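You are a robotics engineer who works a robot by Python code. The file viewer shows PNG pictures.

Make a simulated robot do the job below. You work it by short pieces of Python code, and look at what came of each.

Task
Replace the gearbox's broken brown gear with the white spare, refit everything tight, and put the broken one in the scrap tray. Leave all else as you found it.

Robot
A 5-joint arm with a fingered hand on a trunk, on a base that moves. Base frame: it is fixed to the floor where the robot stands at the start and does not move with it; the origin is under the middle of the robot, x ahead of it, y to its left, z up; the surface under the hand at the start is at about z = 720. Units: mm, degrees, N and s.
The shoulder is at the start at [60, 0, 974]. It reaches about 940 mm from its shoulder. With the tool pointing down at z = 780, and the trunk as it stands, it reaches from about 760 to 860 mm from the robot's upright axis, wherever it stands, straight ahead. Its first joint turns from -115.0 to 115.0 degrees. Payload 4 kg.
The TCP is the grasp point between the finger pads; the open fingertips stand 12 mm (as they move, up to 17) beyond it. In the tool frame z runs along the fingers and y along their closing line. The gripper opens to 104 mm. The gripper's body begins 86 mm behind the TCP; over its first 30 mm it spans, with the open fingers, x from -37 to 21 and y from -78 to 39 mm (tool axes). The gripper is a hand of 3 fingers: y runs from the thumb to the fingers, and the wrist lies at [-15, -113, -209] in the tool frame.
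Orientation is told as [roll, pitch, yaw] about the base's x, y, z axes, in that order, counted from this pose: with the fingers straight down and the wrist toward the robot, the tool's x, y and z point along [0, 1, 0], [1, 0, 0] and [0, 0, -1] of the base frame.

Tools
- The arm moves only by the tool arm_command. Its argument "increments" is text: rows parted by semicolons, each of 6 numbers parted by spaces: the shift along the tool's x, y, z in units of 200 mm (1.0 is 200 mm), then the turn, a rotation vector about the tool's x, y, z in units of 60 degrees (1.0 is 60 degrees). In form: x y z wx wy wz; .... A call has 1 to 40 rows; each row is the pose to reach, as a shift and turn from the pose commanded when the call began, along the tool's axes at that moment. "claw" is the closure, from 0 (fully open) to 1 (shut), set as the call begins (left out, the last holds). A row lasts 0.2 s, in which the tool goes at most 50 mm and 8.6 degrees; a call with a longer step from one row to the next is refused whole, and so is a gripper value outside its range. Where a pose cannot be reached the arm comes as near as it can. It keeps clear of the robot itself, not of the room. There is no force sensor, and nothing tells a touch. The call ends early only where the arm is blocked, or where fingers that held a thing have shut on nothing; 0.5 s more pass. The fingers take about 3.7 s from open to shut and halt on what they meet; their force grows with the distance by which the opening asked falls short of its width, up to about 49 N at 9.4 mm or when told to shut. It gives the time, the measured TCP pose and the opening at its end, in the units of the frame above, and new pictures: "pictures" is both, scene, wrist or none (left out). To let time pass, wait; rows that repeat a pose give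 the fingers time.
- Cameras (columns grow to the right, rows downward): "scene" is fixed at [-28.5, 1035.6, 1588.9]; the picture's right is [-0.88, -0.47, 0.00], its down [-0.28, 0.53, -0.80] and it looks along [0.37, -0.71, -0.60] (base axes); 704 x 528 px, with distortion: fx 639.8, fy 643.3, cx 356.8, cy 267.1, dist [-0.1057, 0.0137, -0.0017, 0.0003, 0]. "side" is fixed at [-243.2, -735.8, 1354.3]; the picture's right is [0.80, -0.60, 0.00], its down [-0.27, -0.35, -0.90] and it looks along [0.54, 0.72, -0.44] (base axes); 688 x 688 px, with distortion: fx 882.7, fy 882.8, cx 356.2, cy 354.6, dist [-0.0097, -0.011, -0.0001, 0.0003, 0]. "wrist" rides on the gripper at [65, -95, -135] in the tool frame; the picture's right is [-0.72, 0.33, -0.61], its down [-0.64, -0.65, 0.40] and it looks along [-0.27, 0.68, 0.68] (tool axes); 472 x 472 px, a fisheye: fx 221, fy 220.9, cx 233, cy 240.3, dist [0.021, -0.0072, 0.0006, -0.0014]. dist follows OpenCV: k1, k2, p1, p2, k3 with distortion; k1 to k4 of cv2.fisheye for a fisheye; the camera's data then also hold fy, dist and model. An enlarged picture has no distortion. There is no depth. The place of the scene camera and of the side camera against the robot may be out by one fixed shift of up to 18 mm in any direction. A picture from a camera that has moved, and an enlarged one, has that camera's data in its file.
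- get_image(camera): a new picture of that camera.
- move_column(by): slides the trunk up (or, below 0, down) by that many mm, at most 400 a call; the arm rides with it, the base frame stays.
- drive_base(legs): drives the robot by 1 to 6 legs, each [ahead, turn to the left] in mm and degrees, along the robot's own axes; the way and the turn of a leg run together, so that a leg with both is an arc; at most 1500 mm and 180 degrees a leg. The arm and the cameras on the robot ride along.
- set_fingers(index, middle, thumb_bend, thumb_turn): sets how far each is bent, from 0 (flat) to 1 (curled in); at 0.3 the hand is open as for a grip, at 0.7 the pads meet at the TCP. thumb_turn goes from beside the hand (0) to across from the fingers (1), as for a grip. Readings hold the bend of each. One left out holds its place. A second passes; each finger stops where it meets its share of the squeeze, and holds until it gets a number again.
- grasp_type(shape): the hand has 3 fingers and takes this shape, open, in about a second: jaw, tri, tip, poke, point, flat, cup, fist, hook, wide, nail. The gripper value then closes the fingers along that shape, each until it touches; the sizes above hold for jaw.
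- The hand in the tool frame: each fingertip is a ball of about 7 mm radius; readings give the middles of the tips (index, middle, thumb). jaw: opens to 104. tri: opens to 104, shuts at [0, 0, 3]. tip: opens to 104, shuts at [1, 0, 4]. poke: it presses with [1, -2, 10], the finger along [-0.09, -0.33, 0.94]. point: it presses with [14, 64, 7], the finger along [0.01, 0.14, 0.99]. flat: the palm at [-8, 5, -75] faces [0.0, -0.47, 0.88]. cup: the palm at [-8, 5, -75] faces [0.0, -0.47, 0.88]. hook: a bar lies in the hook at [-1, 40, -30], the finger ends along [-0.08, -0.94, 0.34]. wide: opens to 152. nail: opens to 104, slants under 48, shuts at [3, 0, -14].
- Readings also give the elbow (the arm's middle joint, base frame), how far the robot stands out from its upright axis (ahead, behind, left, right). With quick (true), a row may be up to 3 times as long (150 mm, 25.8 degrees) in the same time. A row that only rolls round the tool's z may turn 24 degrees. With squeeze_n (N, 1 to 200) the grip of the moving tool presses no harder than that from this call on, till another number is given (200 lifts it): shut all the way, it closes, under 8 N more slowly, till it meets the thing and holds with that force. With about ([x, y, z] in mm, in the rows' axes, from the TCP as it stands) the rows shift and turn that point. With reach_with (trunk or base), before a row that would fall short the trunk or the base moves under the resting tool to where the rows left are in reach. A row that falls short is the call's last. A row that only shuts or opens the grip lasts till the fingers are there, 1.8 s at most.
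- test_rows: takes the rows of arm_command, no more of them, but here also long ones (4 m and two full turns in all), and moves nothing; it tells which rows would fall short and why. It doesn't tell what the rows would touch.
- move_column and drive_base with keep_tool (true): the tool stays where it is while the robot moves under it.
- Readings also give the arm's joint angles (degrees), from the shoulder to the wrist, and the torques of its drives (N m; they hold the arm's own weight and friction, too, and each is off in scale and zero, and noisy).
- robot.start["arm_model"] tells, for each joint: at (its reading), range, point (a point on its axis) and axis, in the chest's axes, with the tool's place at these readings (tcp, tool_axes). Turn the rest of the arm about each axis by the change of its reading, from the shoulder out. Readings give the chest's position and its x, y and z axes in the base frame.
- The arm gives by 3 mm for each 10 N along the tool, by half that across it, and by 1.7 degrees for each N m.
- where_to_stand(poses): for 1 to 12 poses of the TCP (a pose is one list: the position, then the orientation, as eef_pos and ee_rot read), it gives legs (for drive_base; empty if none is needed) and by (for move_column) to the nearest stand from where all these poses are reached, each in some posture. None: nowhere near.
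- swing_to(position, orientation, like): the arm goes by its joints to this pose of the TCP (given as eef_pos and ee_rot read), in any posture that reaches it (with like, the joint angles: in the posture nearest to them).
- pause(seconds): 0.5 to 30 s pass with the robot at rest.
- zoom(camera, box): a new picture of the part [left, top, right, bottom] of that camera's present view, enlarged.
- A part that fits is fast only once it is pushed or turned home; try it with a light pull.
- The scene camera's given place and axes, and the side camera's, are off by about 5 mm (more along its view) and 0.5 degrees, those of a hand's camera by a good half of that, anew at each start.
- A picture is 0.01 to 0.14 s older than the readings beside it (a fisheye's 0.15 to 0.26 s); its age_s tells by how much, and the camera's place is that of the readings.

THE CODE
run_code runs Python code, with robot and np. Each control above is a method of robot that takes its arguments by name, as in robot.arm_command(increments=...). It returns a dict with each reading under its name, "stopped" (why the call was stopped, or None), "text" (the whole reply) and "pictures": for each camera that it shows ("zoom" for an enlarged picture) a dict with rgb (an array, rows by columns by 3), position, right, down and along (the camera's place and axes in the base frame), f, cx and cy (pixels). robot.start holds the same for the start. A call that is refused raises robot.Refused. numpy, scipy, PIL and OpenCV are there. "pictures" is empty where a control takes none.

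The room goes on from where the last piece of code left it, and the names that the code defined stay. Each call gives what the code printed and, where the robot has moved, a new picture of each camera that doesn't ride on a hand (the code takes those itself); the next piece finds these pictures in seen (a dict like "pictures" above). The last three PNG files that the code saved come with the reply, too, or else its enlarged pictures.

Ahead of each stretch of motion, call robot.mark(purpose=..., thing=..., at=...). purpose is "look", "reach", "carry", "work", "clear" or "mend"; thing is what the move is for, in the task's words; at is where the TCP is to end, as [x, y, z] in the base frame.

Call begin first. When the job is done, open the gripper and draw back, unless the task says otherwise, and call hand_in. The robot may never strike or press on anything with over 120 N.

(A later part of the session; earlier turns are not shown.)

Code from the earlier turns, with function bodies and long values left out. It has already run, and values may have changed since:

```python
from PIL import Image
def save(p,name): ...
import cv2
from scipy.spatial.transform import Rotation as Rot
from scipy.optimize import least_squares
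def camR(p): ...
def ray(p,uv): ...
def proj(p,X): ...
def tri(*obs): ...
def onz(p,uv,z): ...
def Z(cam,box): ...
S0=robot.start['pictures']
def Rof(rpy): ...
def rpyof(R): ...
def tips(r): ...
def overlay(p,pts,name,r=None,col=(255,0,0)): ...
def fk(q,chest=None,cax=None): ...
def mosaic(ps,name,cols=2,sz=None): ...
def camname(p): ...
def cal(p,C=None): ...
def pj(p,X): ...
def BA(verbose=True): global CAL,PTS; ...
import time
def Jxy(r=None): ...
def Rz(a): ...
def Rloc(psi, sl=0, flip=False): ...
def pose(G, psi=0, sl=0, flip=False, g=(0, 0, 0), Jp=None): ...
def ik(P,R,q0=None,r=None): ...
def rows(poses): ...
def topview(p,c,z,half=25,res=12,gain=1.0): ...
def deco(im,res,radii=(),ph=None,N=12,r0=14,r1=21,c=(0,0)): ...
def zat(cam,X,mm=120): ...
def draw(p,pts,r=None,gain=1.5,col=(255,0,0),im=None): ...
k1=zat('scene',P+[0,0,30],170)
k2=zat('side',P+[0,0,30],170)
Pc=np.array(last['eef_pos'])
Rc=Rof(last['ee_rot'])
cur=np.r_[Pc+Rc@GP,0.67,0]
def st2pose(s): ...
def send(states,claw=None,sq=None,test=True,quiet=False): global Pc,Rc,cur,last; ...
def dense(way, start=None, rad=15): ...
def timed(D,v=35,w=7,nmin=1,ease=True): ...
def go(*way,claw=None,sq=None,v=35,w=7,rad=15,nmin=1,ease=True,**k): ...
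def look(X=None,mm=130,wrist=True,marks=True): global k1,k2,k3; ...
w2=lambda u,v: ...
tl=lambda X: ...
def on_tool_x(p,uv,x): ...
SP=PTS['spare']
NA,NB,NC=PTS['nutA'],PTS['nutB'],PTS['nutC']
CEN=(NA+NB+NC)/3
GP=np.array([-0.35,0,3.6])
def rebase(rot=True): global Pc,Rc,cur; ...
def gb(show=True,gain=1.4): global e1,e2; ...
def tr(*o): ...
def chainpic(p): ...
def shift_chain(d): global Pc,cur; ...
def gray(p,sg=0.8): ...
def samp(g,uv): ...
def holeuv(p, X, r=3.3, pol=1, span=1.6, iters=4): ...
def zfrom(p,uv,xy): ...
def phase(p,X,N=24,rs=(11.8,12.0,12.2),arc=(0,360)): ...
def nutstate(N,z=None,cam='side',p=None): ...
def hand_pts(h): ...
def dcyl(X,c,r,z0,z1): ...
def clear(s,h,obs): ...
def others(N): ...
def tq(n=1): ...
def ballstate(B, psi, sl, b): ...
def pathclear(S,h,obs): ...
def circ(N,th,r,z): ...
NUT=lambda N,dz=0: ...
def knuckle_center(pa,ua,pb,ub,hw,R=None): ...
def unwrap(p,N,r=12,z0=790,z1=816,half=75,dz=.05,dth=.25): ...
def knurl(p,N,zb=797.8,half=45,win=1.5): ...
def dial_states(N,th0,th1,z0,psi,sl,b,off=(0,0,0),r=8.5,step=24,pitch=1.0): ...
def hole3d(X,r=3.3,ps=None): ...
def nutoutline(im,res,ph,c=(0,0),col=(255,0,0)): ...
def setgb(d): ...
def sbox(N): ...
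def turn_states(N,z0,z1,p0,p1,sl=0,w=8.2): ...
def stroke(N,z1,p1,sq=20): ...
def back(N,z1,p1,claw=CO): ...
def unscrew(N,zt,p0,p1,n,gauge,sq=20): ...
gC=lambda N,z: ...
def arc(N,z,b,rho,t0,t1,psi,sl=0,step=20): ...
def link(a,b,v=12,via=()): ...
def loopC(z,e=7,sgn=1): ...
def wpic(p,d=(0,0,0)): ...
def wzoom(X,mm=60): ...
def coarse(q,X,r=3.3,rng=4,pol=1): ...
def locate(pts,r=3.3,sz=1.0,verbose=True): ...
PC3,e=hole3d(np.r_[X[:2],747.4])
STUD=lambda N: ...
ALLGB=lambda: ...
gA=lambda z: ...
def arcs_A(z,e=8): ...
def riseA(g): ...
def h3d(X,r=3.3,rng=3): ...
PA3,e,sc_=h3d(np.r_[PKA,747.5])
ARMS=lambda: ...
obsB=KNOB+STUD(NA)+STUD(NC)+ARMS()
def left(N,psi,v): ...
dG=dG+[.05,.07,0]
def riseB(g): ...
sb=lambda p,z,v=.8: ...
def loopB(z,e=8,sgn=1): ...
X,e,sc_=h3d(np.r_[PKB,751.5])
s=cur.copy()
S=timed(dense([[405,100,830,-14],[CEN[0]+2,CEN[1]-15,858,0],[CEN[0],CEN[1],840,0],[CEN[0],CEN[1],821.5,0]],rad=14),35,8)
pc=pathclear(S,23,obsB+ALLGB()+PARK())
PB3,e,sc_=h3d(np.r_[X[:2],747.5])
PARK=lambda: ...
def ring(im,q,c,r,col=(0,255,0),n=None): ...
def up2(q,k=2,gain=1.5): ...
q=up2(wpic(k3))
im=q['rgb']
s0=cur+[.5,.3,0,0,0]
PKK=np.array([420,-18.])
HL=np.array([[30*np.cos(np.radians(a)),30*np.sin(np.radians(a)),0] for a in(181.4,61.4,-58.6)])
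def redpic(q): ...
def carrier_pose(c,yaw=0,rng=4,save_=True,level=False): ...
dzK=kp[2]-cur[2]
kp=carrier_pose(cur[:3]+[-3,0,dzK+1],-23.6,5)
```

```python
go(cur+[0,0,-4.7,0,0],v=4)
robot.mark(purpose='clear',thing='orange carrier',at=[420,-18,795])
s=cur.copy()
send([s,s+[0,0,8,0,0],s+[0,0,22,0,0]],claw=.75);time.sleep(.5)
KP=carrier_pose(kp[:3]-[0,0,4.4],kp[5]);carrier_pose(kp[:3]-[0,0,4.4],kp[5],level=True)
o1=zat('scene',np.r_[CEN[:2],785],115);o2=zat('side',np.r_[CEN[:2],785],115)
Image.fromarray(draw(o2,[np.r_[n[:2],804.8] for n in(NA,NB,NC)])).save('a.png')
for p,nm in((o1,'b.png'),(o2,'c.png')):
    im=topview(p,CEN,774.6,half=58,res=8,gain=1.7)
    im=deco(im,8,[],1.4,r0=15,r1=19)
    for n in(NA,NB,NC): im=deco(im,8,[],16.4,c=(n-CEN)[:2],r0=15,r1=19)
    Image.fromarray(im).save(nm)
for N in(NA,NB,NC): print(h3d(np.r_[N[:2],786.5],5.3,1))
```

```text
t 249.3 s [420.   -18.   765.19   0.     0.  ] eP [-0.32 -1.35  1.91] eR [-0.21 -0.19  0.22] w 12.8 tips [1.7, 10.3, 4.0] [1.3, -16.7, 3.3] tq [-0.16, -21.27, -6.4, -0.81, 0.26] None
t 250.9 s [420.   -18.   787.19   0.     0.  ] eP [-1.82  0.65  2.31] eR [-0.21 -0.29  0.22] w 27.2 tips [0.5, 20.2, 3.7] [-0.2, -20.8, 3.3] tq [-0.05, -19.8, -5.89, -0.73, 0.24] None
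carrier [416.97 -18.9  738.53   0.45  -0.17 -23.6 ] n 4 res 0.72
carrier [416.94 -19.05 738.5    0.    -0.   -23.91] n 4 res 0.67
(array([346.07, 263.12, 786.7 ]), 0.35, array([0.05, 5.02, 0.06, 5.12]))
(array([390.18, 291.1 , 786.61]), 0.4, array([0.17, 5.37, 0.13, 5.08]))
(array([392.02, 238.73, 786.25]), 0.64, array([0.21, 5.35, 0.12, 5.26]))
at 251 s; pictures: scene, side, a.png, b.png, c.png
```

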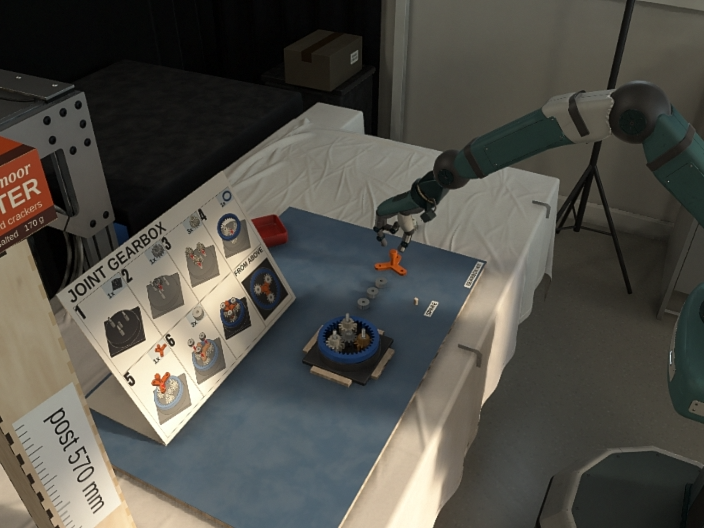

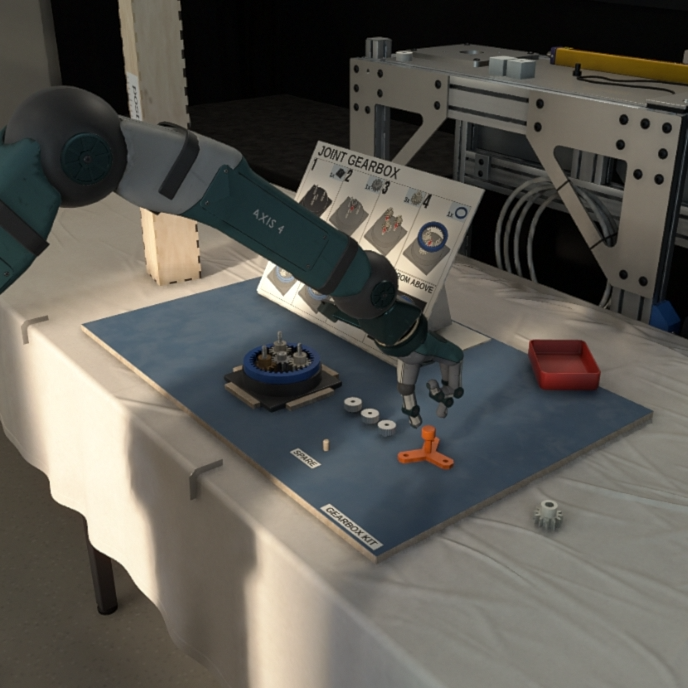

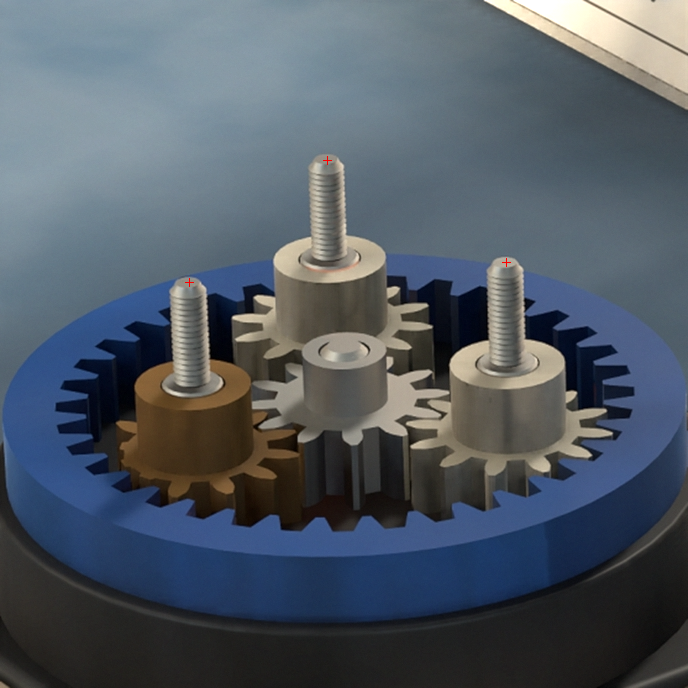

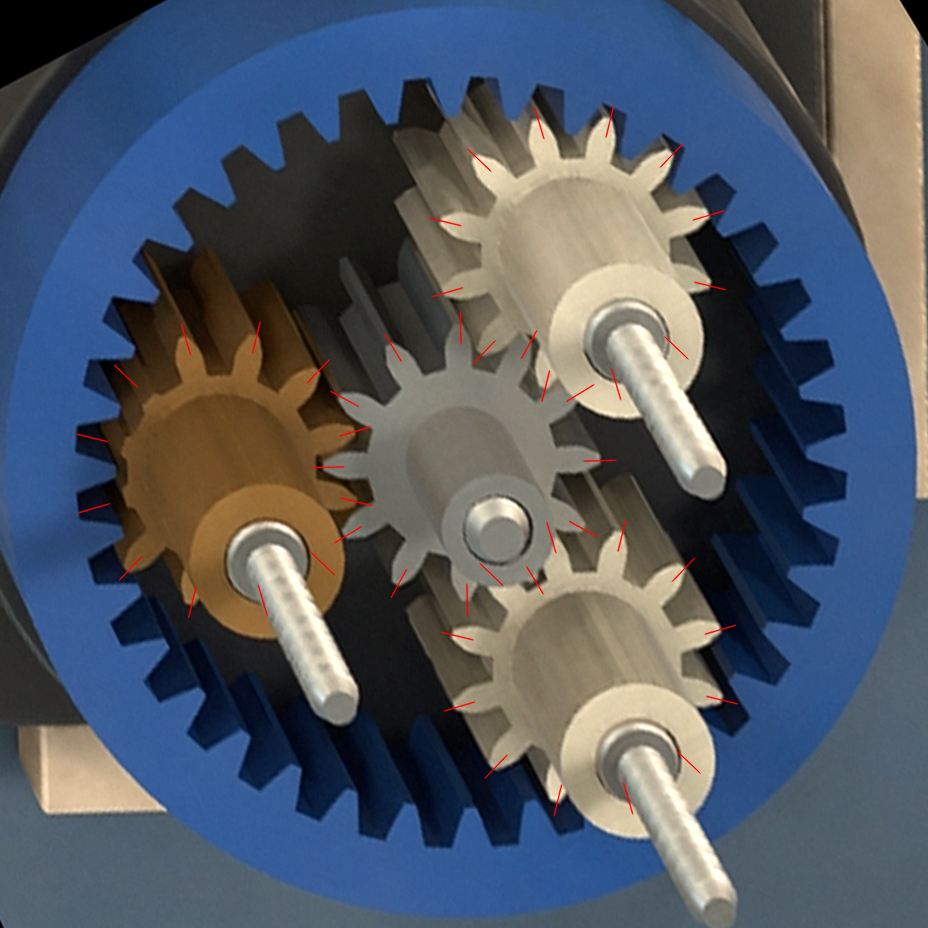

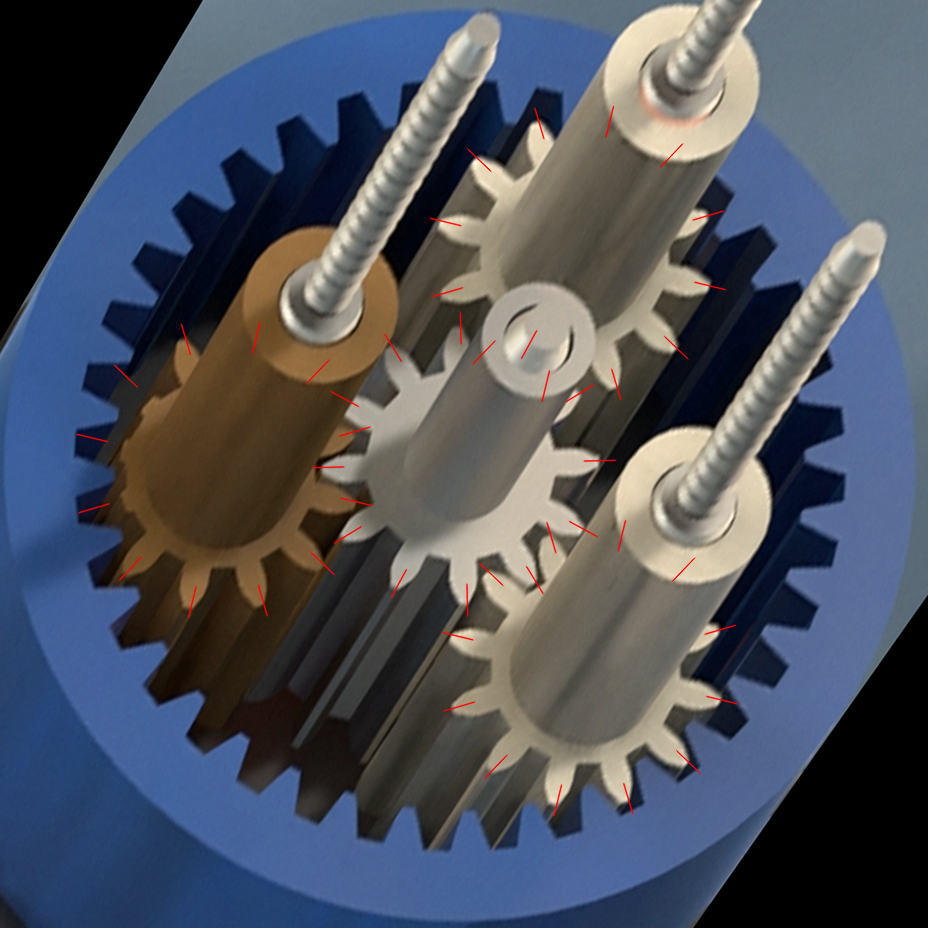

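```python
def stud_tops():
    return tr((o1,None),(o2,None))
sA_=onz(cal(o2),(188,282),804.8);print(sA_-NA)
dG=dG+[-.2,0,0];setgb(dG)
CARR=lambda:[(KP[:3],9.2,732,774.3)]+[(KP[:3]+Rz(KP[5])@h*t,9.7,732,738.6) for h in HL for t in(.33,.66,1)]
obsG=lambda:[(CEN,7,774,783.5)]+STUD(NB)+STUD(NC)+[(NB,9.5,774,786.5),(NC,9.5,774,786.5)]
PG=15
robot.mark(purpose='reach',thing='broken brown gear',at=[345.7,265,785])
S=timed(dense([[410,30,835,3],[NA[0]+3,NA[1]-25,840,PG],[NA[0],NA[1],820,PG],[NA[0],NA[1],786,PG]],rad=14),35,8)
pc=pathclear(S,20.5,obsG()+STUD(NA)+PARK()+CARR());print(pc,clear([NA[0],NA[1],781.5,PG],20.5,obsG()));assert pc.min()>2
send(S);time.sleep(.5)
look([NA[0],NA[1],786],90)
def wover(k,circles,name='c.png'):
    q=up2(wpic(k));im=q['rgb']
    for c,r in circles: ring(im,q,c,r)
    Image.fromarray(im).save(name);return q
q=wover(k3,[(np.r_[N[:2],804.8],2.1) for N in(NA,NB,NC)]+[(np.r_[N[:2],786.5],9.5) for N in(NA,NB)])
```

```text
[-0.06  0.16 -3.  ]
[16.3 34.8 64.2 81.4 82.1 82.8 73.7 48.7 33.6 27.2 12.3 10.   5.6] 5.447676086781591
t 253.9 s [345.7  264.05 786.    15.     0.  ] eP [0.07 0.91 0.44] eR [-0.04 -0.03  0.27] w 27.2 tips [0.5, 20.2, 3.7] [-0.2, -20.8, 3.3] tq [-0.5, -20.02, -5.5, -0.86, 0.27] None
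at 254 s; pictures: scene, side, a.png, b.png, c.png
```

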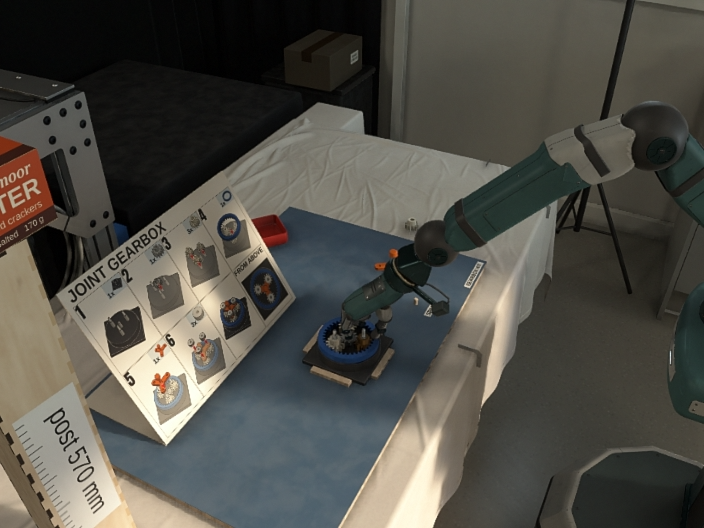

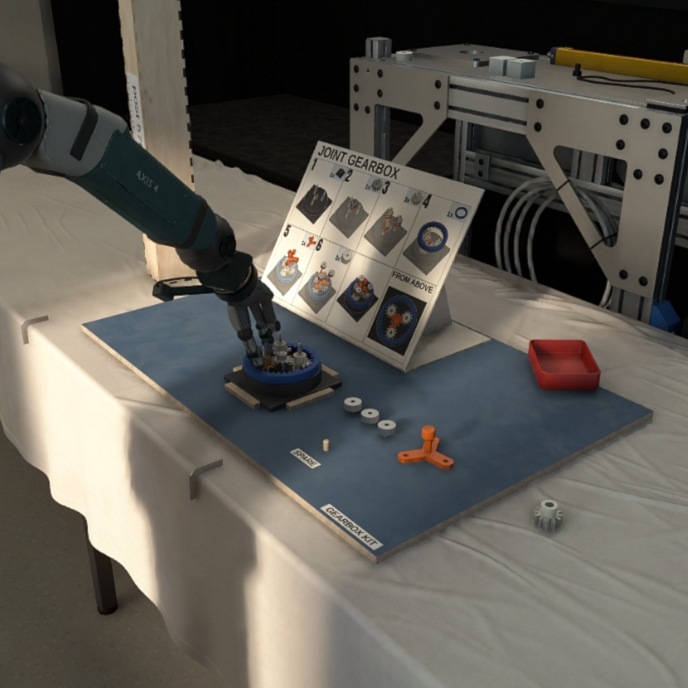

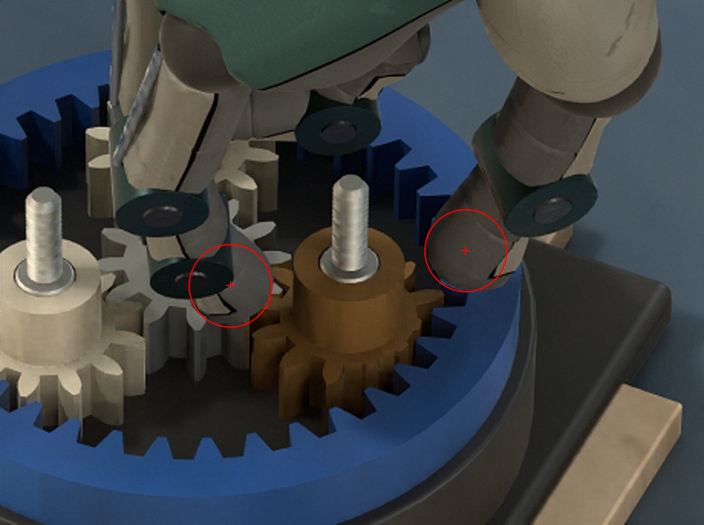

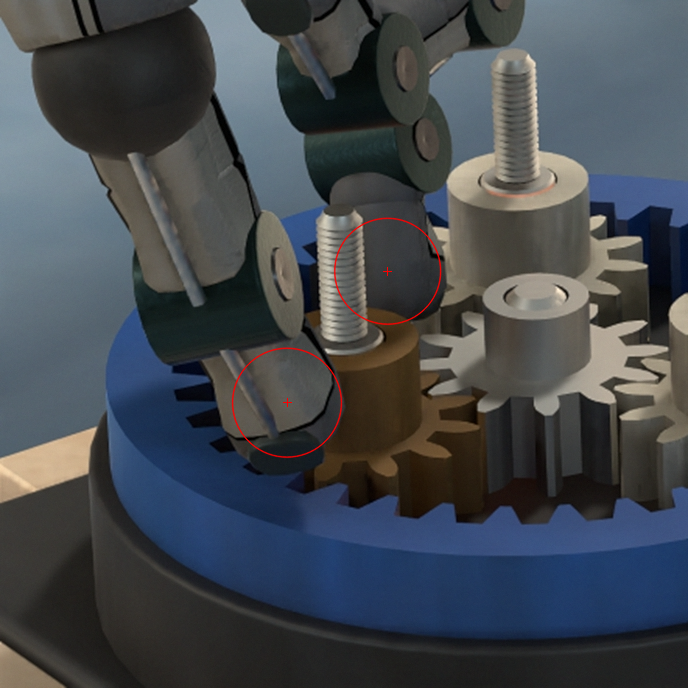

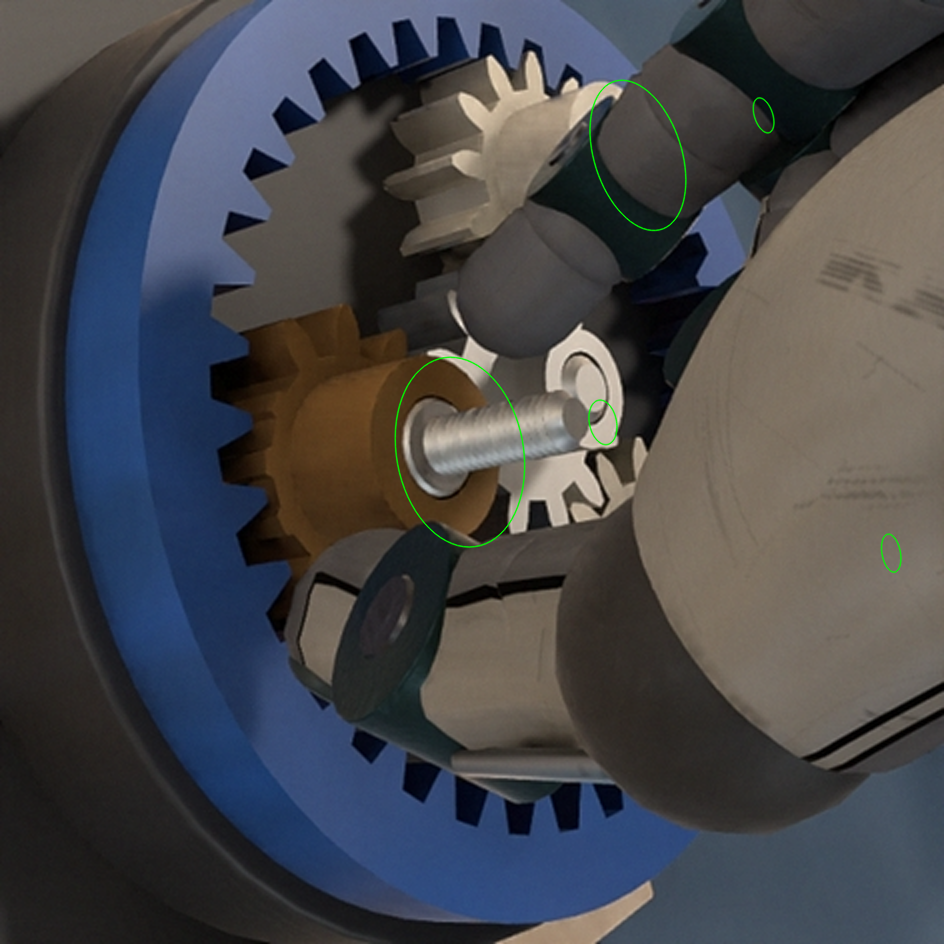

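```python
Xk,e=knuckle_center(k1,(550,212),k2,(283,272),8.3);print(e,'thumb',Xk+Rc@[-.6,8.9,21.3]-cur[:3])
Xk,e=knuckle_center(k1,(190,281),k2,(426,135),7.2);print(e,'iDIP tool',Rc.T@(Xk-Pc))
print('thumb ball',tr((k1,(467,248)),(k2,(287,401)))-cur[:3],'expected',Rc@([-.3,-21,3]-GP))
print('index ball',tr((k1,(236,284)),(k2,(392,272)))-cur[:3],'expected',Rc@([.2,19.8,3.9]-GP))
o,d=ray(q,(573,417));X=np.r_[NA[:2],804.8];print((np.eye(3)-np.outer(d,d))@(X-o),d)
k3=zat('wrist',[NA[0],NA[1],786],90);q=wover(k3,[(np.r_[N[:2],804.8],2.1) for N in(NA,NB,NC)]+[(np.r_[N[:2],786.5],9.5) for N in(NA,NB)]+[(np.r_[CEN[:2],774.4],56.7),(np.r_[CEN[:2],782.4],7)])
```

```text
[-5.52 -6.56 -4.96  4.17] thumb [-17.15 -13.26   1.63]
[-0.52 -0.65 -0.49  0.44] iDIP tool [  2.32  29.8  -11.99]
thumb ball [-16.41 -12.25   1.03] expected [-16.56 -12.92   0.58]
index ball [15.03 13.11  0.18] expected [15.21 12.68 -0.4 ]
[ 1.56 -1.12  2.07] [ 0.78 -0.06 -0.62]
at 254 s; pictures: c.png
```

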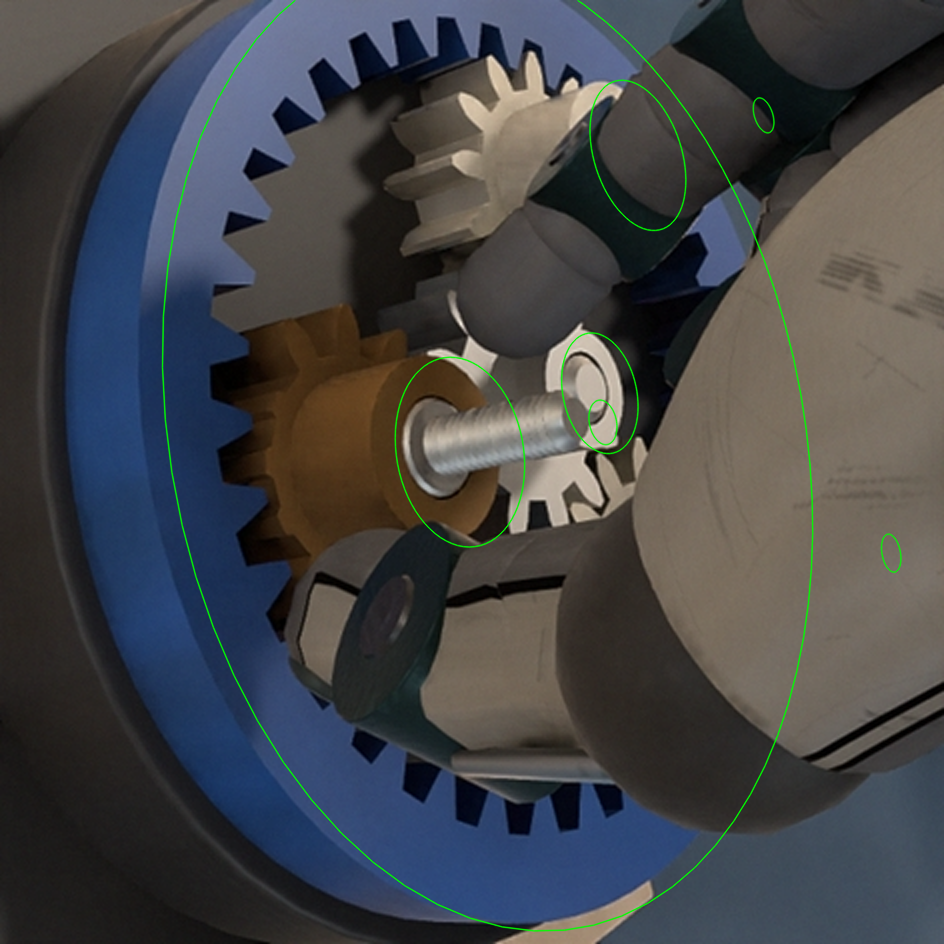

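```python
wn=robot.get_image(camera='wrist')['pictures']['wrist'];w0=S0['wrist']
g_=lambda p:np.clip((p['rgb']/255.)**.5*300,0,255).astype(np.uint8)
mosaic([cv2.resize(g_(p)[150:440,230:472],None,fx=3,fy=3,interpolation=cv2.INTER_CUBIC) for p in(w0,wn)],'a.png')
print('index ray',onz(q,(521,293),786.2)-cur[:3]);o,d=ray(q,(521,293));X=tr((k1,(236,284)),(k2,(392,272)));print((np.eye(3)-np.outer(d,d))@(X-o))
print({k:v for k,v in k3.items() if k!='rgb'})
```

```text
index ray [15.75 13.95  0.2 ]
[-0.29 -0.84 -0.37]
{'position': array([213.8, 277.2, 907.7]), 'right': array([ 0.62, -0.25,  0.75]), 'down': array([-0.07, -0.96, -0.26]), 'along': array([ 0.78,  0.11, -0.61]), 'f': 872.8, 'cx': 258.2, 'cy': 56.5, 'age_s': 0.216}
at 254 s; pictures: a.png
```

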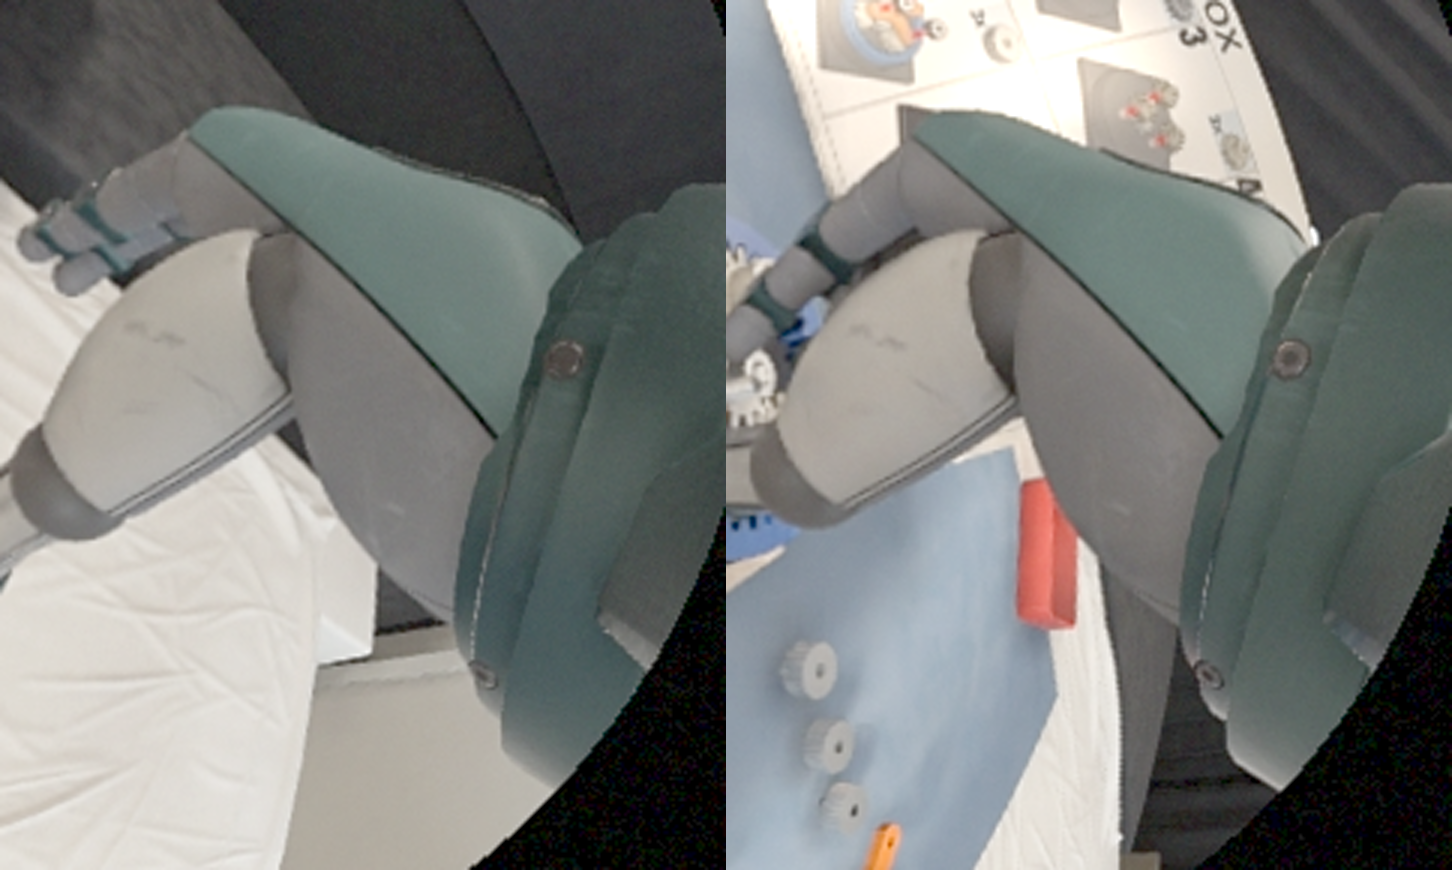

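```python
shift_chain([0,.5,.3])
yv=Rc[:,1]
s0=np.r_[NA[:2]+1.0*yv[:2],781.3,PG,0]
go(s0,v=3)
robot.mark(purpose='carry',thing='broken brown gear',at=[340,-60,755])
send([s0]+[s0+[0,0,z,0,0] for z in(1,3,6,9,12,14,15,15)],claw=1,sq=14)
look([NA[0]+10,NA[1],790],100)
```

```text
t 255.2 s [346.48 264.67 781.3   15.     0.  ] eP [-0.92 -0.81  1.94] eR [-0.2  -0.16  0.05] w 27.3 tips [0.5, 20.2, 3.7] [-0.2, -20.8, 3.3] tq [0.13, -17.97, -5.24, -0.52, 0.33] None
t 257.9 s [346.48 264.67 796.3   15.     0.  ] eP [-0.02 -0.61  0.54] eR [-0.12 -0.09  0.15] w 13.3 tips [0.6, 13.2, 3.5] [0.0, -16.5, 2.7] tq [-0.3, -19.7, -5.68, -0.56, 0.31] None
at 258 s; pictures: scene, side, a.png, b.png, c.png
```

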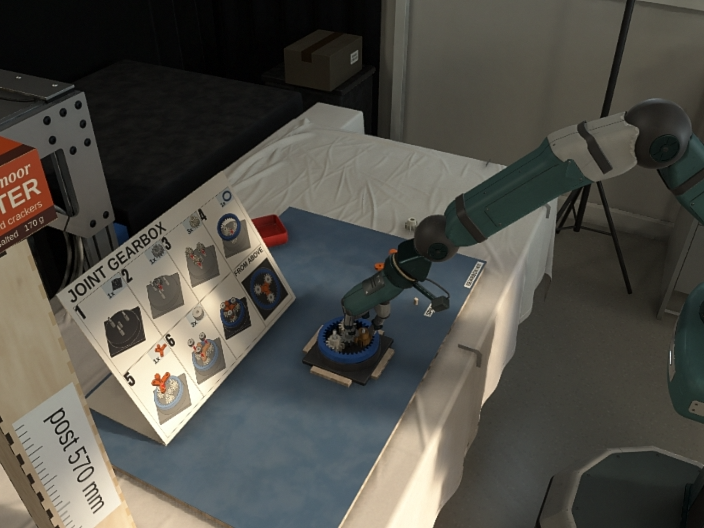

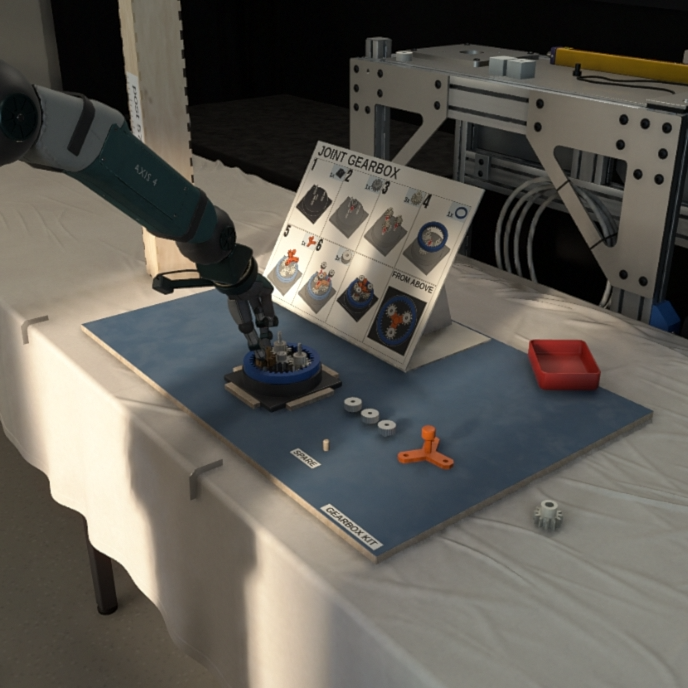

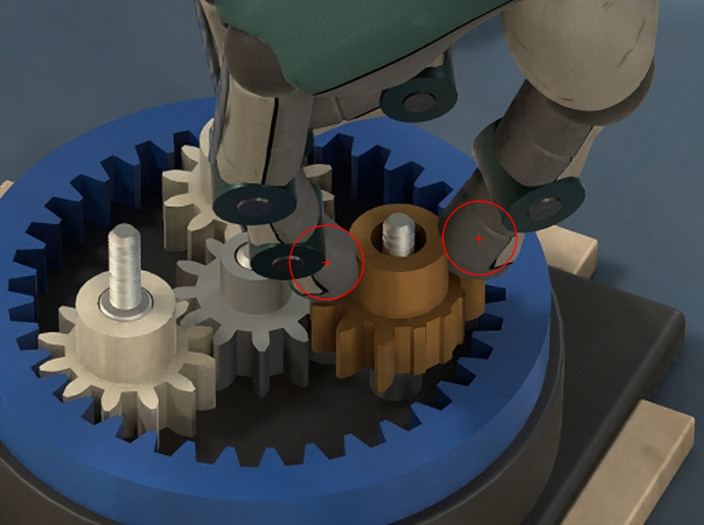

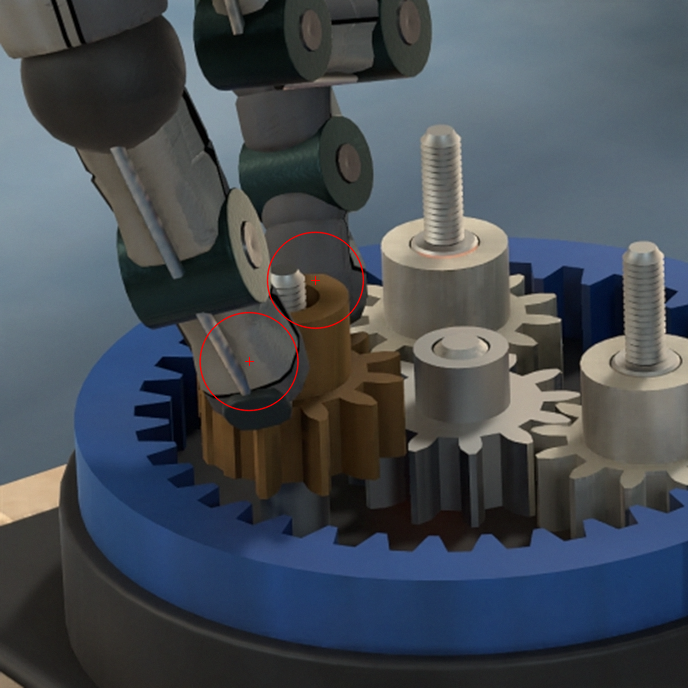

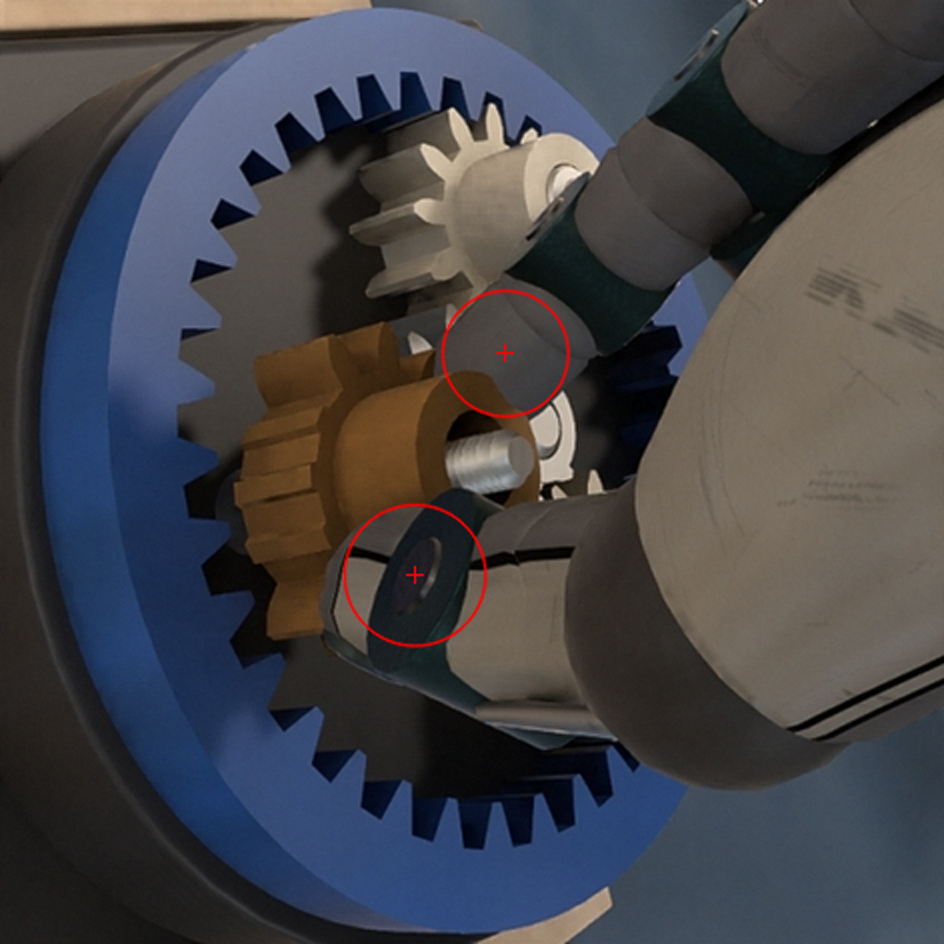

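```python
PKG=np.array([335,-62.])
a=cur.copy()
S=list(timed(dense([[a[0],a[1],842,PG],[a[0],a[1]-40,846,PG],[PKG[0],PKG[1]+25,815,PG],[PKG[0],PKG[1],785,PG],[PKG[0],PKG[1],753.5,PG]],start=a+[0,0,16,0,0],rad=12),30,7))
S=[a+[0,0,z,0,0] for z in(3,9,16)]+S+[S[-1]]
print(np.array(S)[:8,:3])
send(S)
X,e,sc_=h3d(np.r_[PKG,760.5],5.3);print(X,e,sc_)
look([PKG[0],PKG[1],752],90)
```

```text
[[346.48 264.67 799.3 ]
 [346.48 264.67 805.3 ]
 [346.48 264.67 812.3 ]
 [346.48 264.67 821.97]
 [346.48 260.73 840.21]
 [346.47 232.47 845.14]
 [345.55 203.55 843.5 ]
 [344.29 174.75 840.09]]
t 262.1 s [335.  -62.  753.5  15.    0. ] eP [-0.63  0.24  0.14] eR [-0.13 -0.12  0.08] w 14.9 tips [0.6, 13.2, 3.5] [1.6, -15.8, 3.1] tq [-0.18, -17.98, -5.21, -0.86, 0.3] None
[333.53 -61.14 759.  ] 0.17 [0.24 4.97 0.29 5.29]
at 262 s; pictures: scene, side, a.png, b.png, c.png
```

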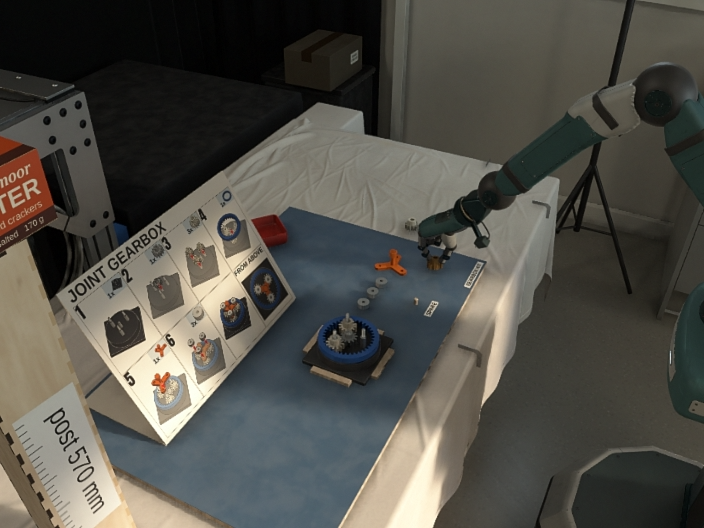

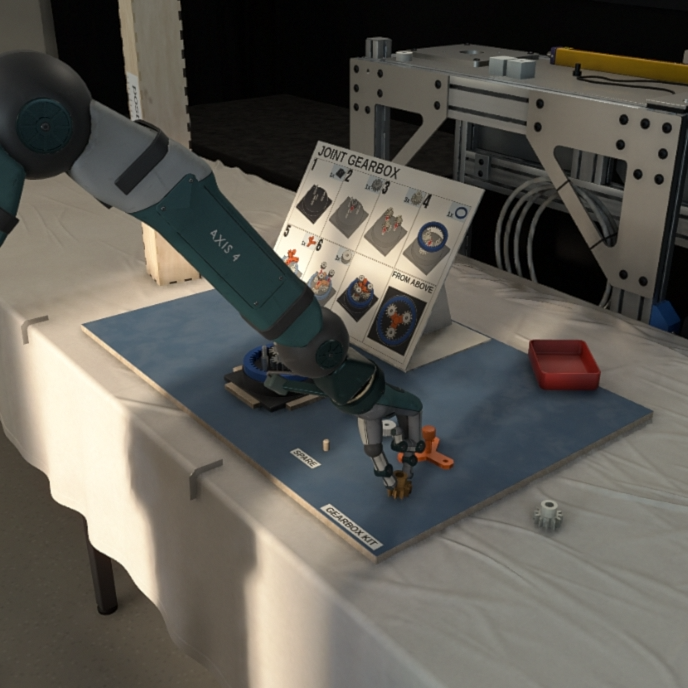

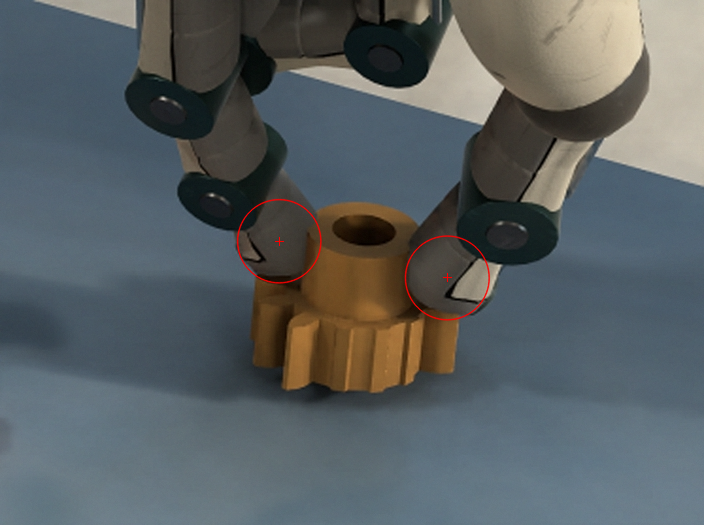

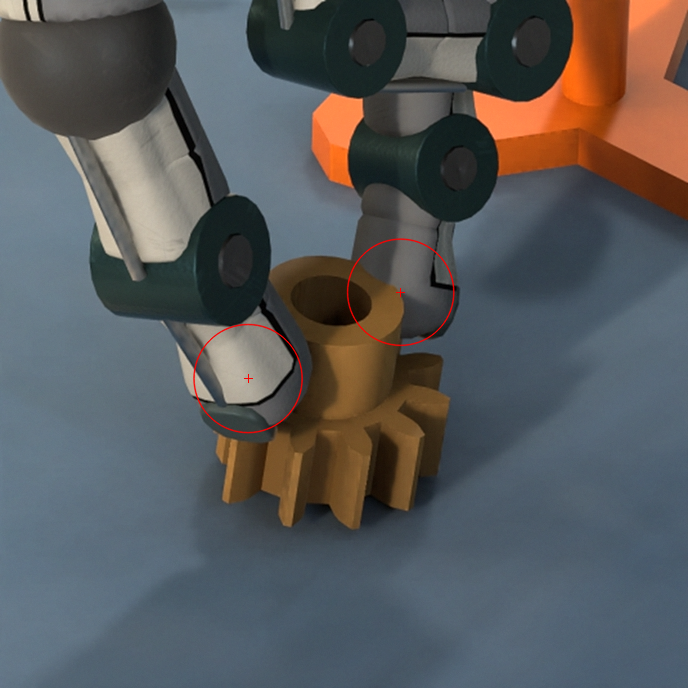

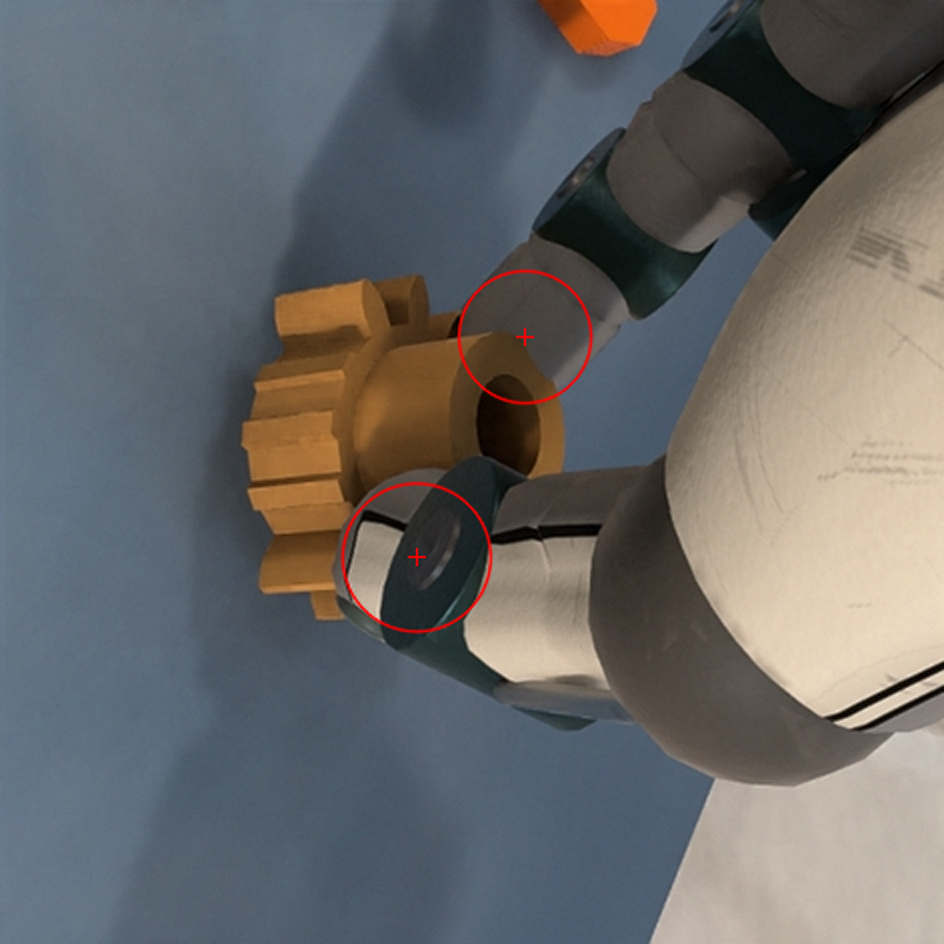

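```python
go(cur+[0,0,-2.8,0,0],v=3)
robot.mark(purpose='clear',thing='broken brown gear',at=[335,-61,778])
s=cur.copy()
send([s,s+[0,0,8,0,0],s+[0,0,22,0,0]],claw=.73)
SP,e,sc_=h3d(SP,5.3);print(SP,e,sc_)
def gphase(c,zt,ps=None):
    out=[]
    for p in ps or [zat('scene',c,60),zat('side',c,60)]:
        out.append(np.round(phase(p,np.r_[c[:2],zt],12,(13.5,14.5,15.5)),1))
    return out
print(gphase(SP,SP[2]-12))
robot.mark(purpose='reach',thing='white spare gear',at=[448.3,-198,743])
S=list(timed(dense([[350,-85,795,PG],[SP[0]-5,SP[1]+6,785,PG],[SP[0],SP[1],760,PG],[SP[0],SP[1],743,PG]],rad=12),30,8))
send(S+[S[-1]])
PG3,e,sc_=h3d(np.r_[X[:2],756.5],5.3);print(PG3,e,sc_)
d=locate([SP],5.3)
look([SP[0],SP[1],740],90)
```

```text
t 262.9 s [335.  -62.  750.7  15.    0. ] eP [-1.73 -0.76  3.04] eR [-0.13 -0.12  0.08] w 15.0 tips [0.6, 13.2, 3.5] [1.6, -15.8, 3.1] tq [0.09, -16.85, -4.35, -0.76, 0.32] None
t 264.6 s [335.  -62.  772.7  15.    0. ] eP [-0.13 -1.66  2.04] eR [-0.13 -0.12  0.08] w 29.3 tips [0.6, 20.9, 4.2] [1.5, -22.2, 3.1] tq [0.44, -17.28, -5.55, -0.69, 0.23] None
[ 448.5  -198.92  744.59] 0.24 [0.3  5.3  0.3  5.31]
[array([6.6, 9.1]), array([6.7, 9.3])]
t 267.2 s [ 448.5  -198.92  743.     15.      0.  ] eP [-0.02  0.15  2.64] eR [-0.15 -0.1   0.09] w 29.3 tips [0.6, 20.9, 4.2] [1.5, -22.2, 3.1] tq [-0.49, -23.19, -5.78, -0.82, 0.31] None
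[333.07 -60.5  756.46] 0.13 [0.3  5.29 0.29 5.29]
  hole [ 448.5  -198.92  744.59] score 0.30 r 5.20 e 0.02 [-1.14  2.73  0.  ]
hand offset [ 0.69 -2.29  0.57  0.01  0.   -0.  ] res 1.14
at 267 s; pictures: scene, side, a.png, b.png, c.png
```

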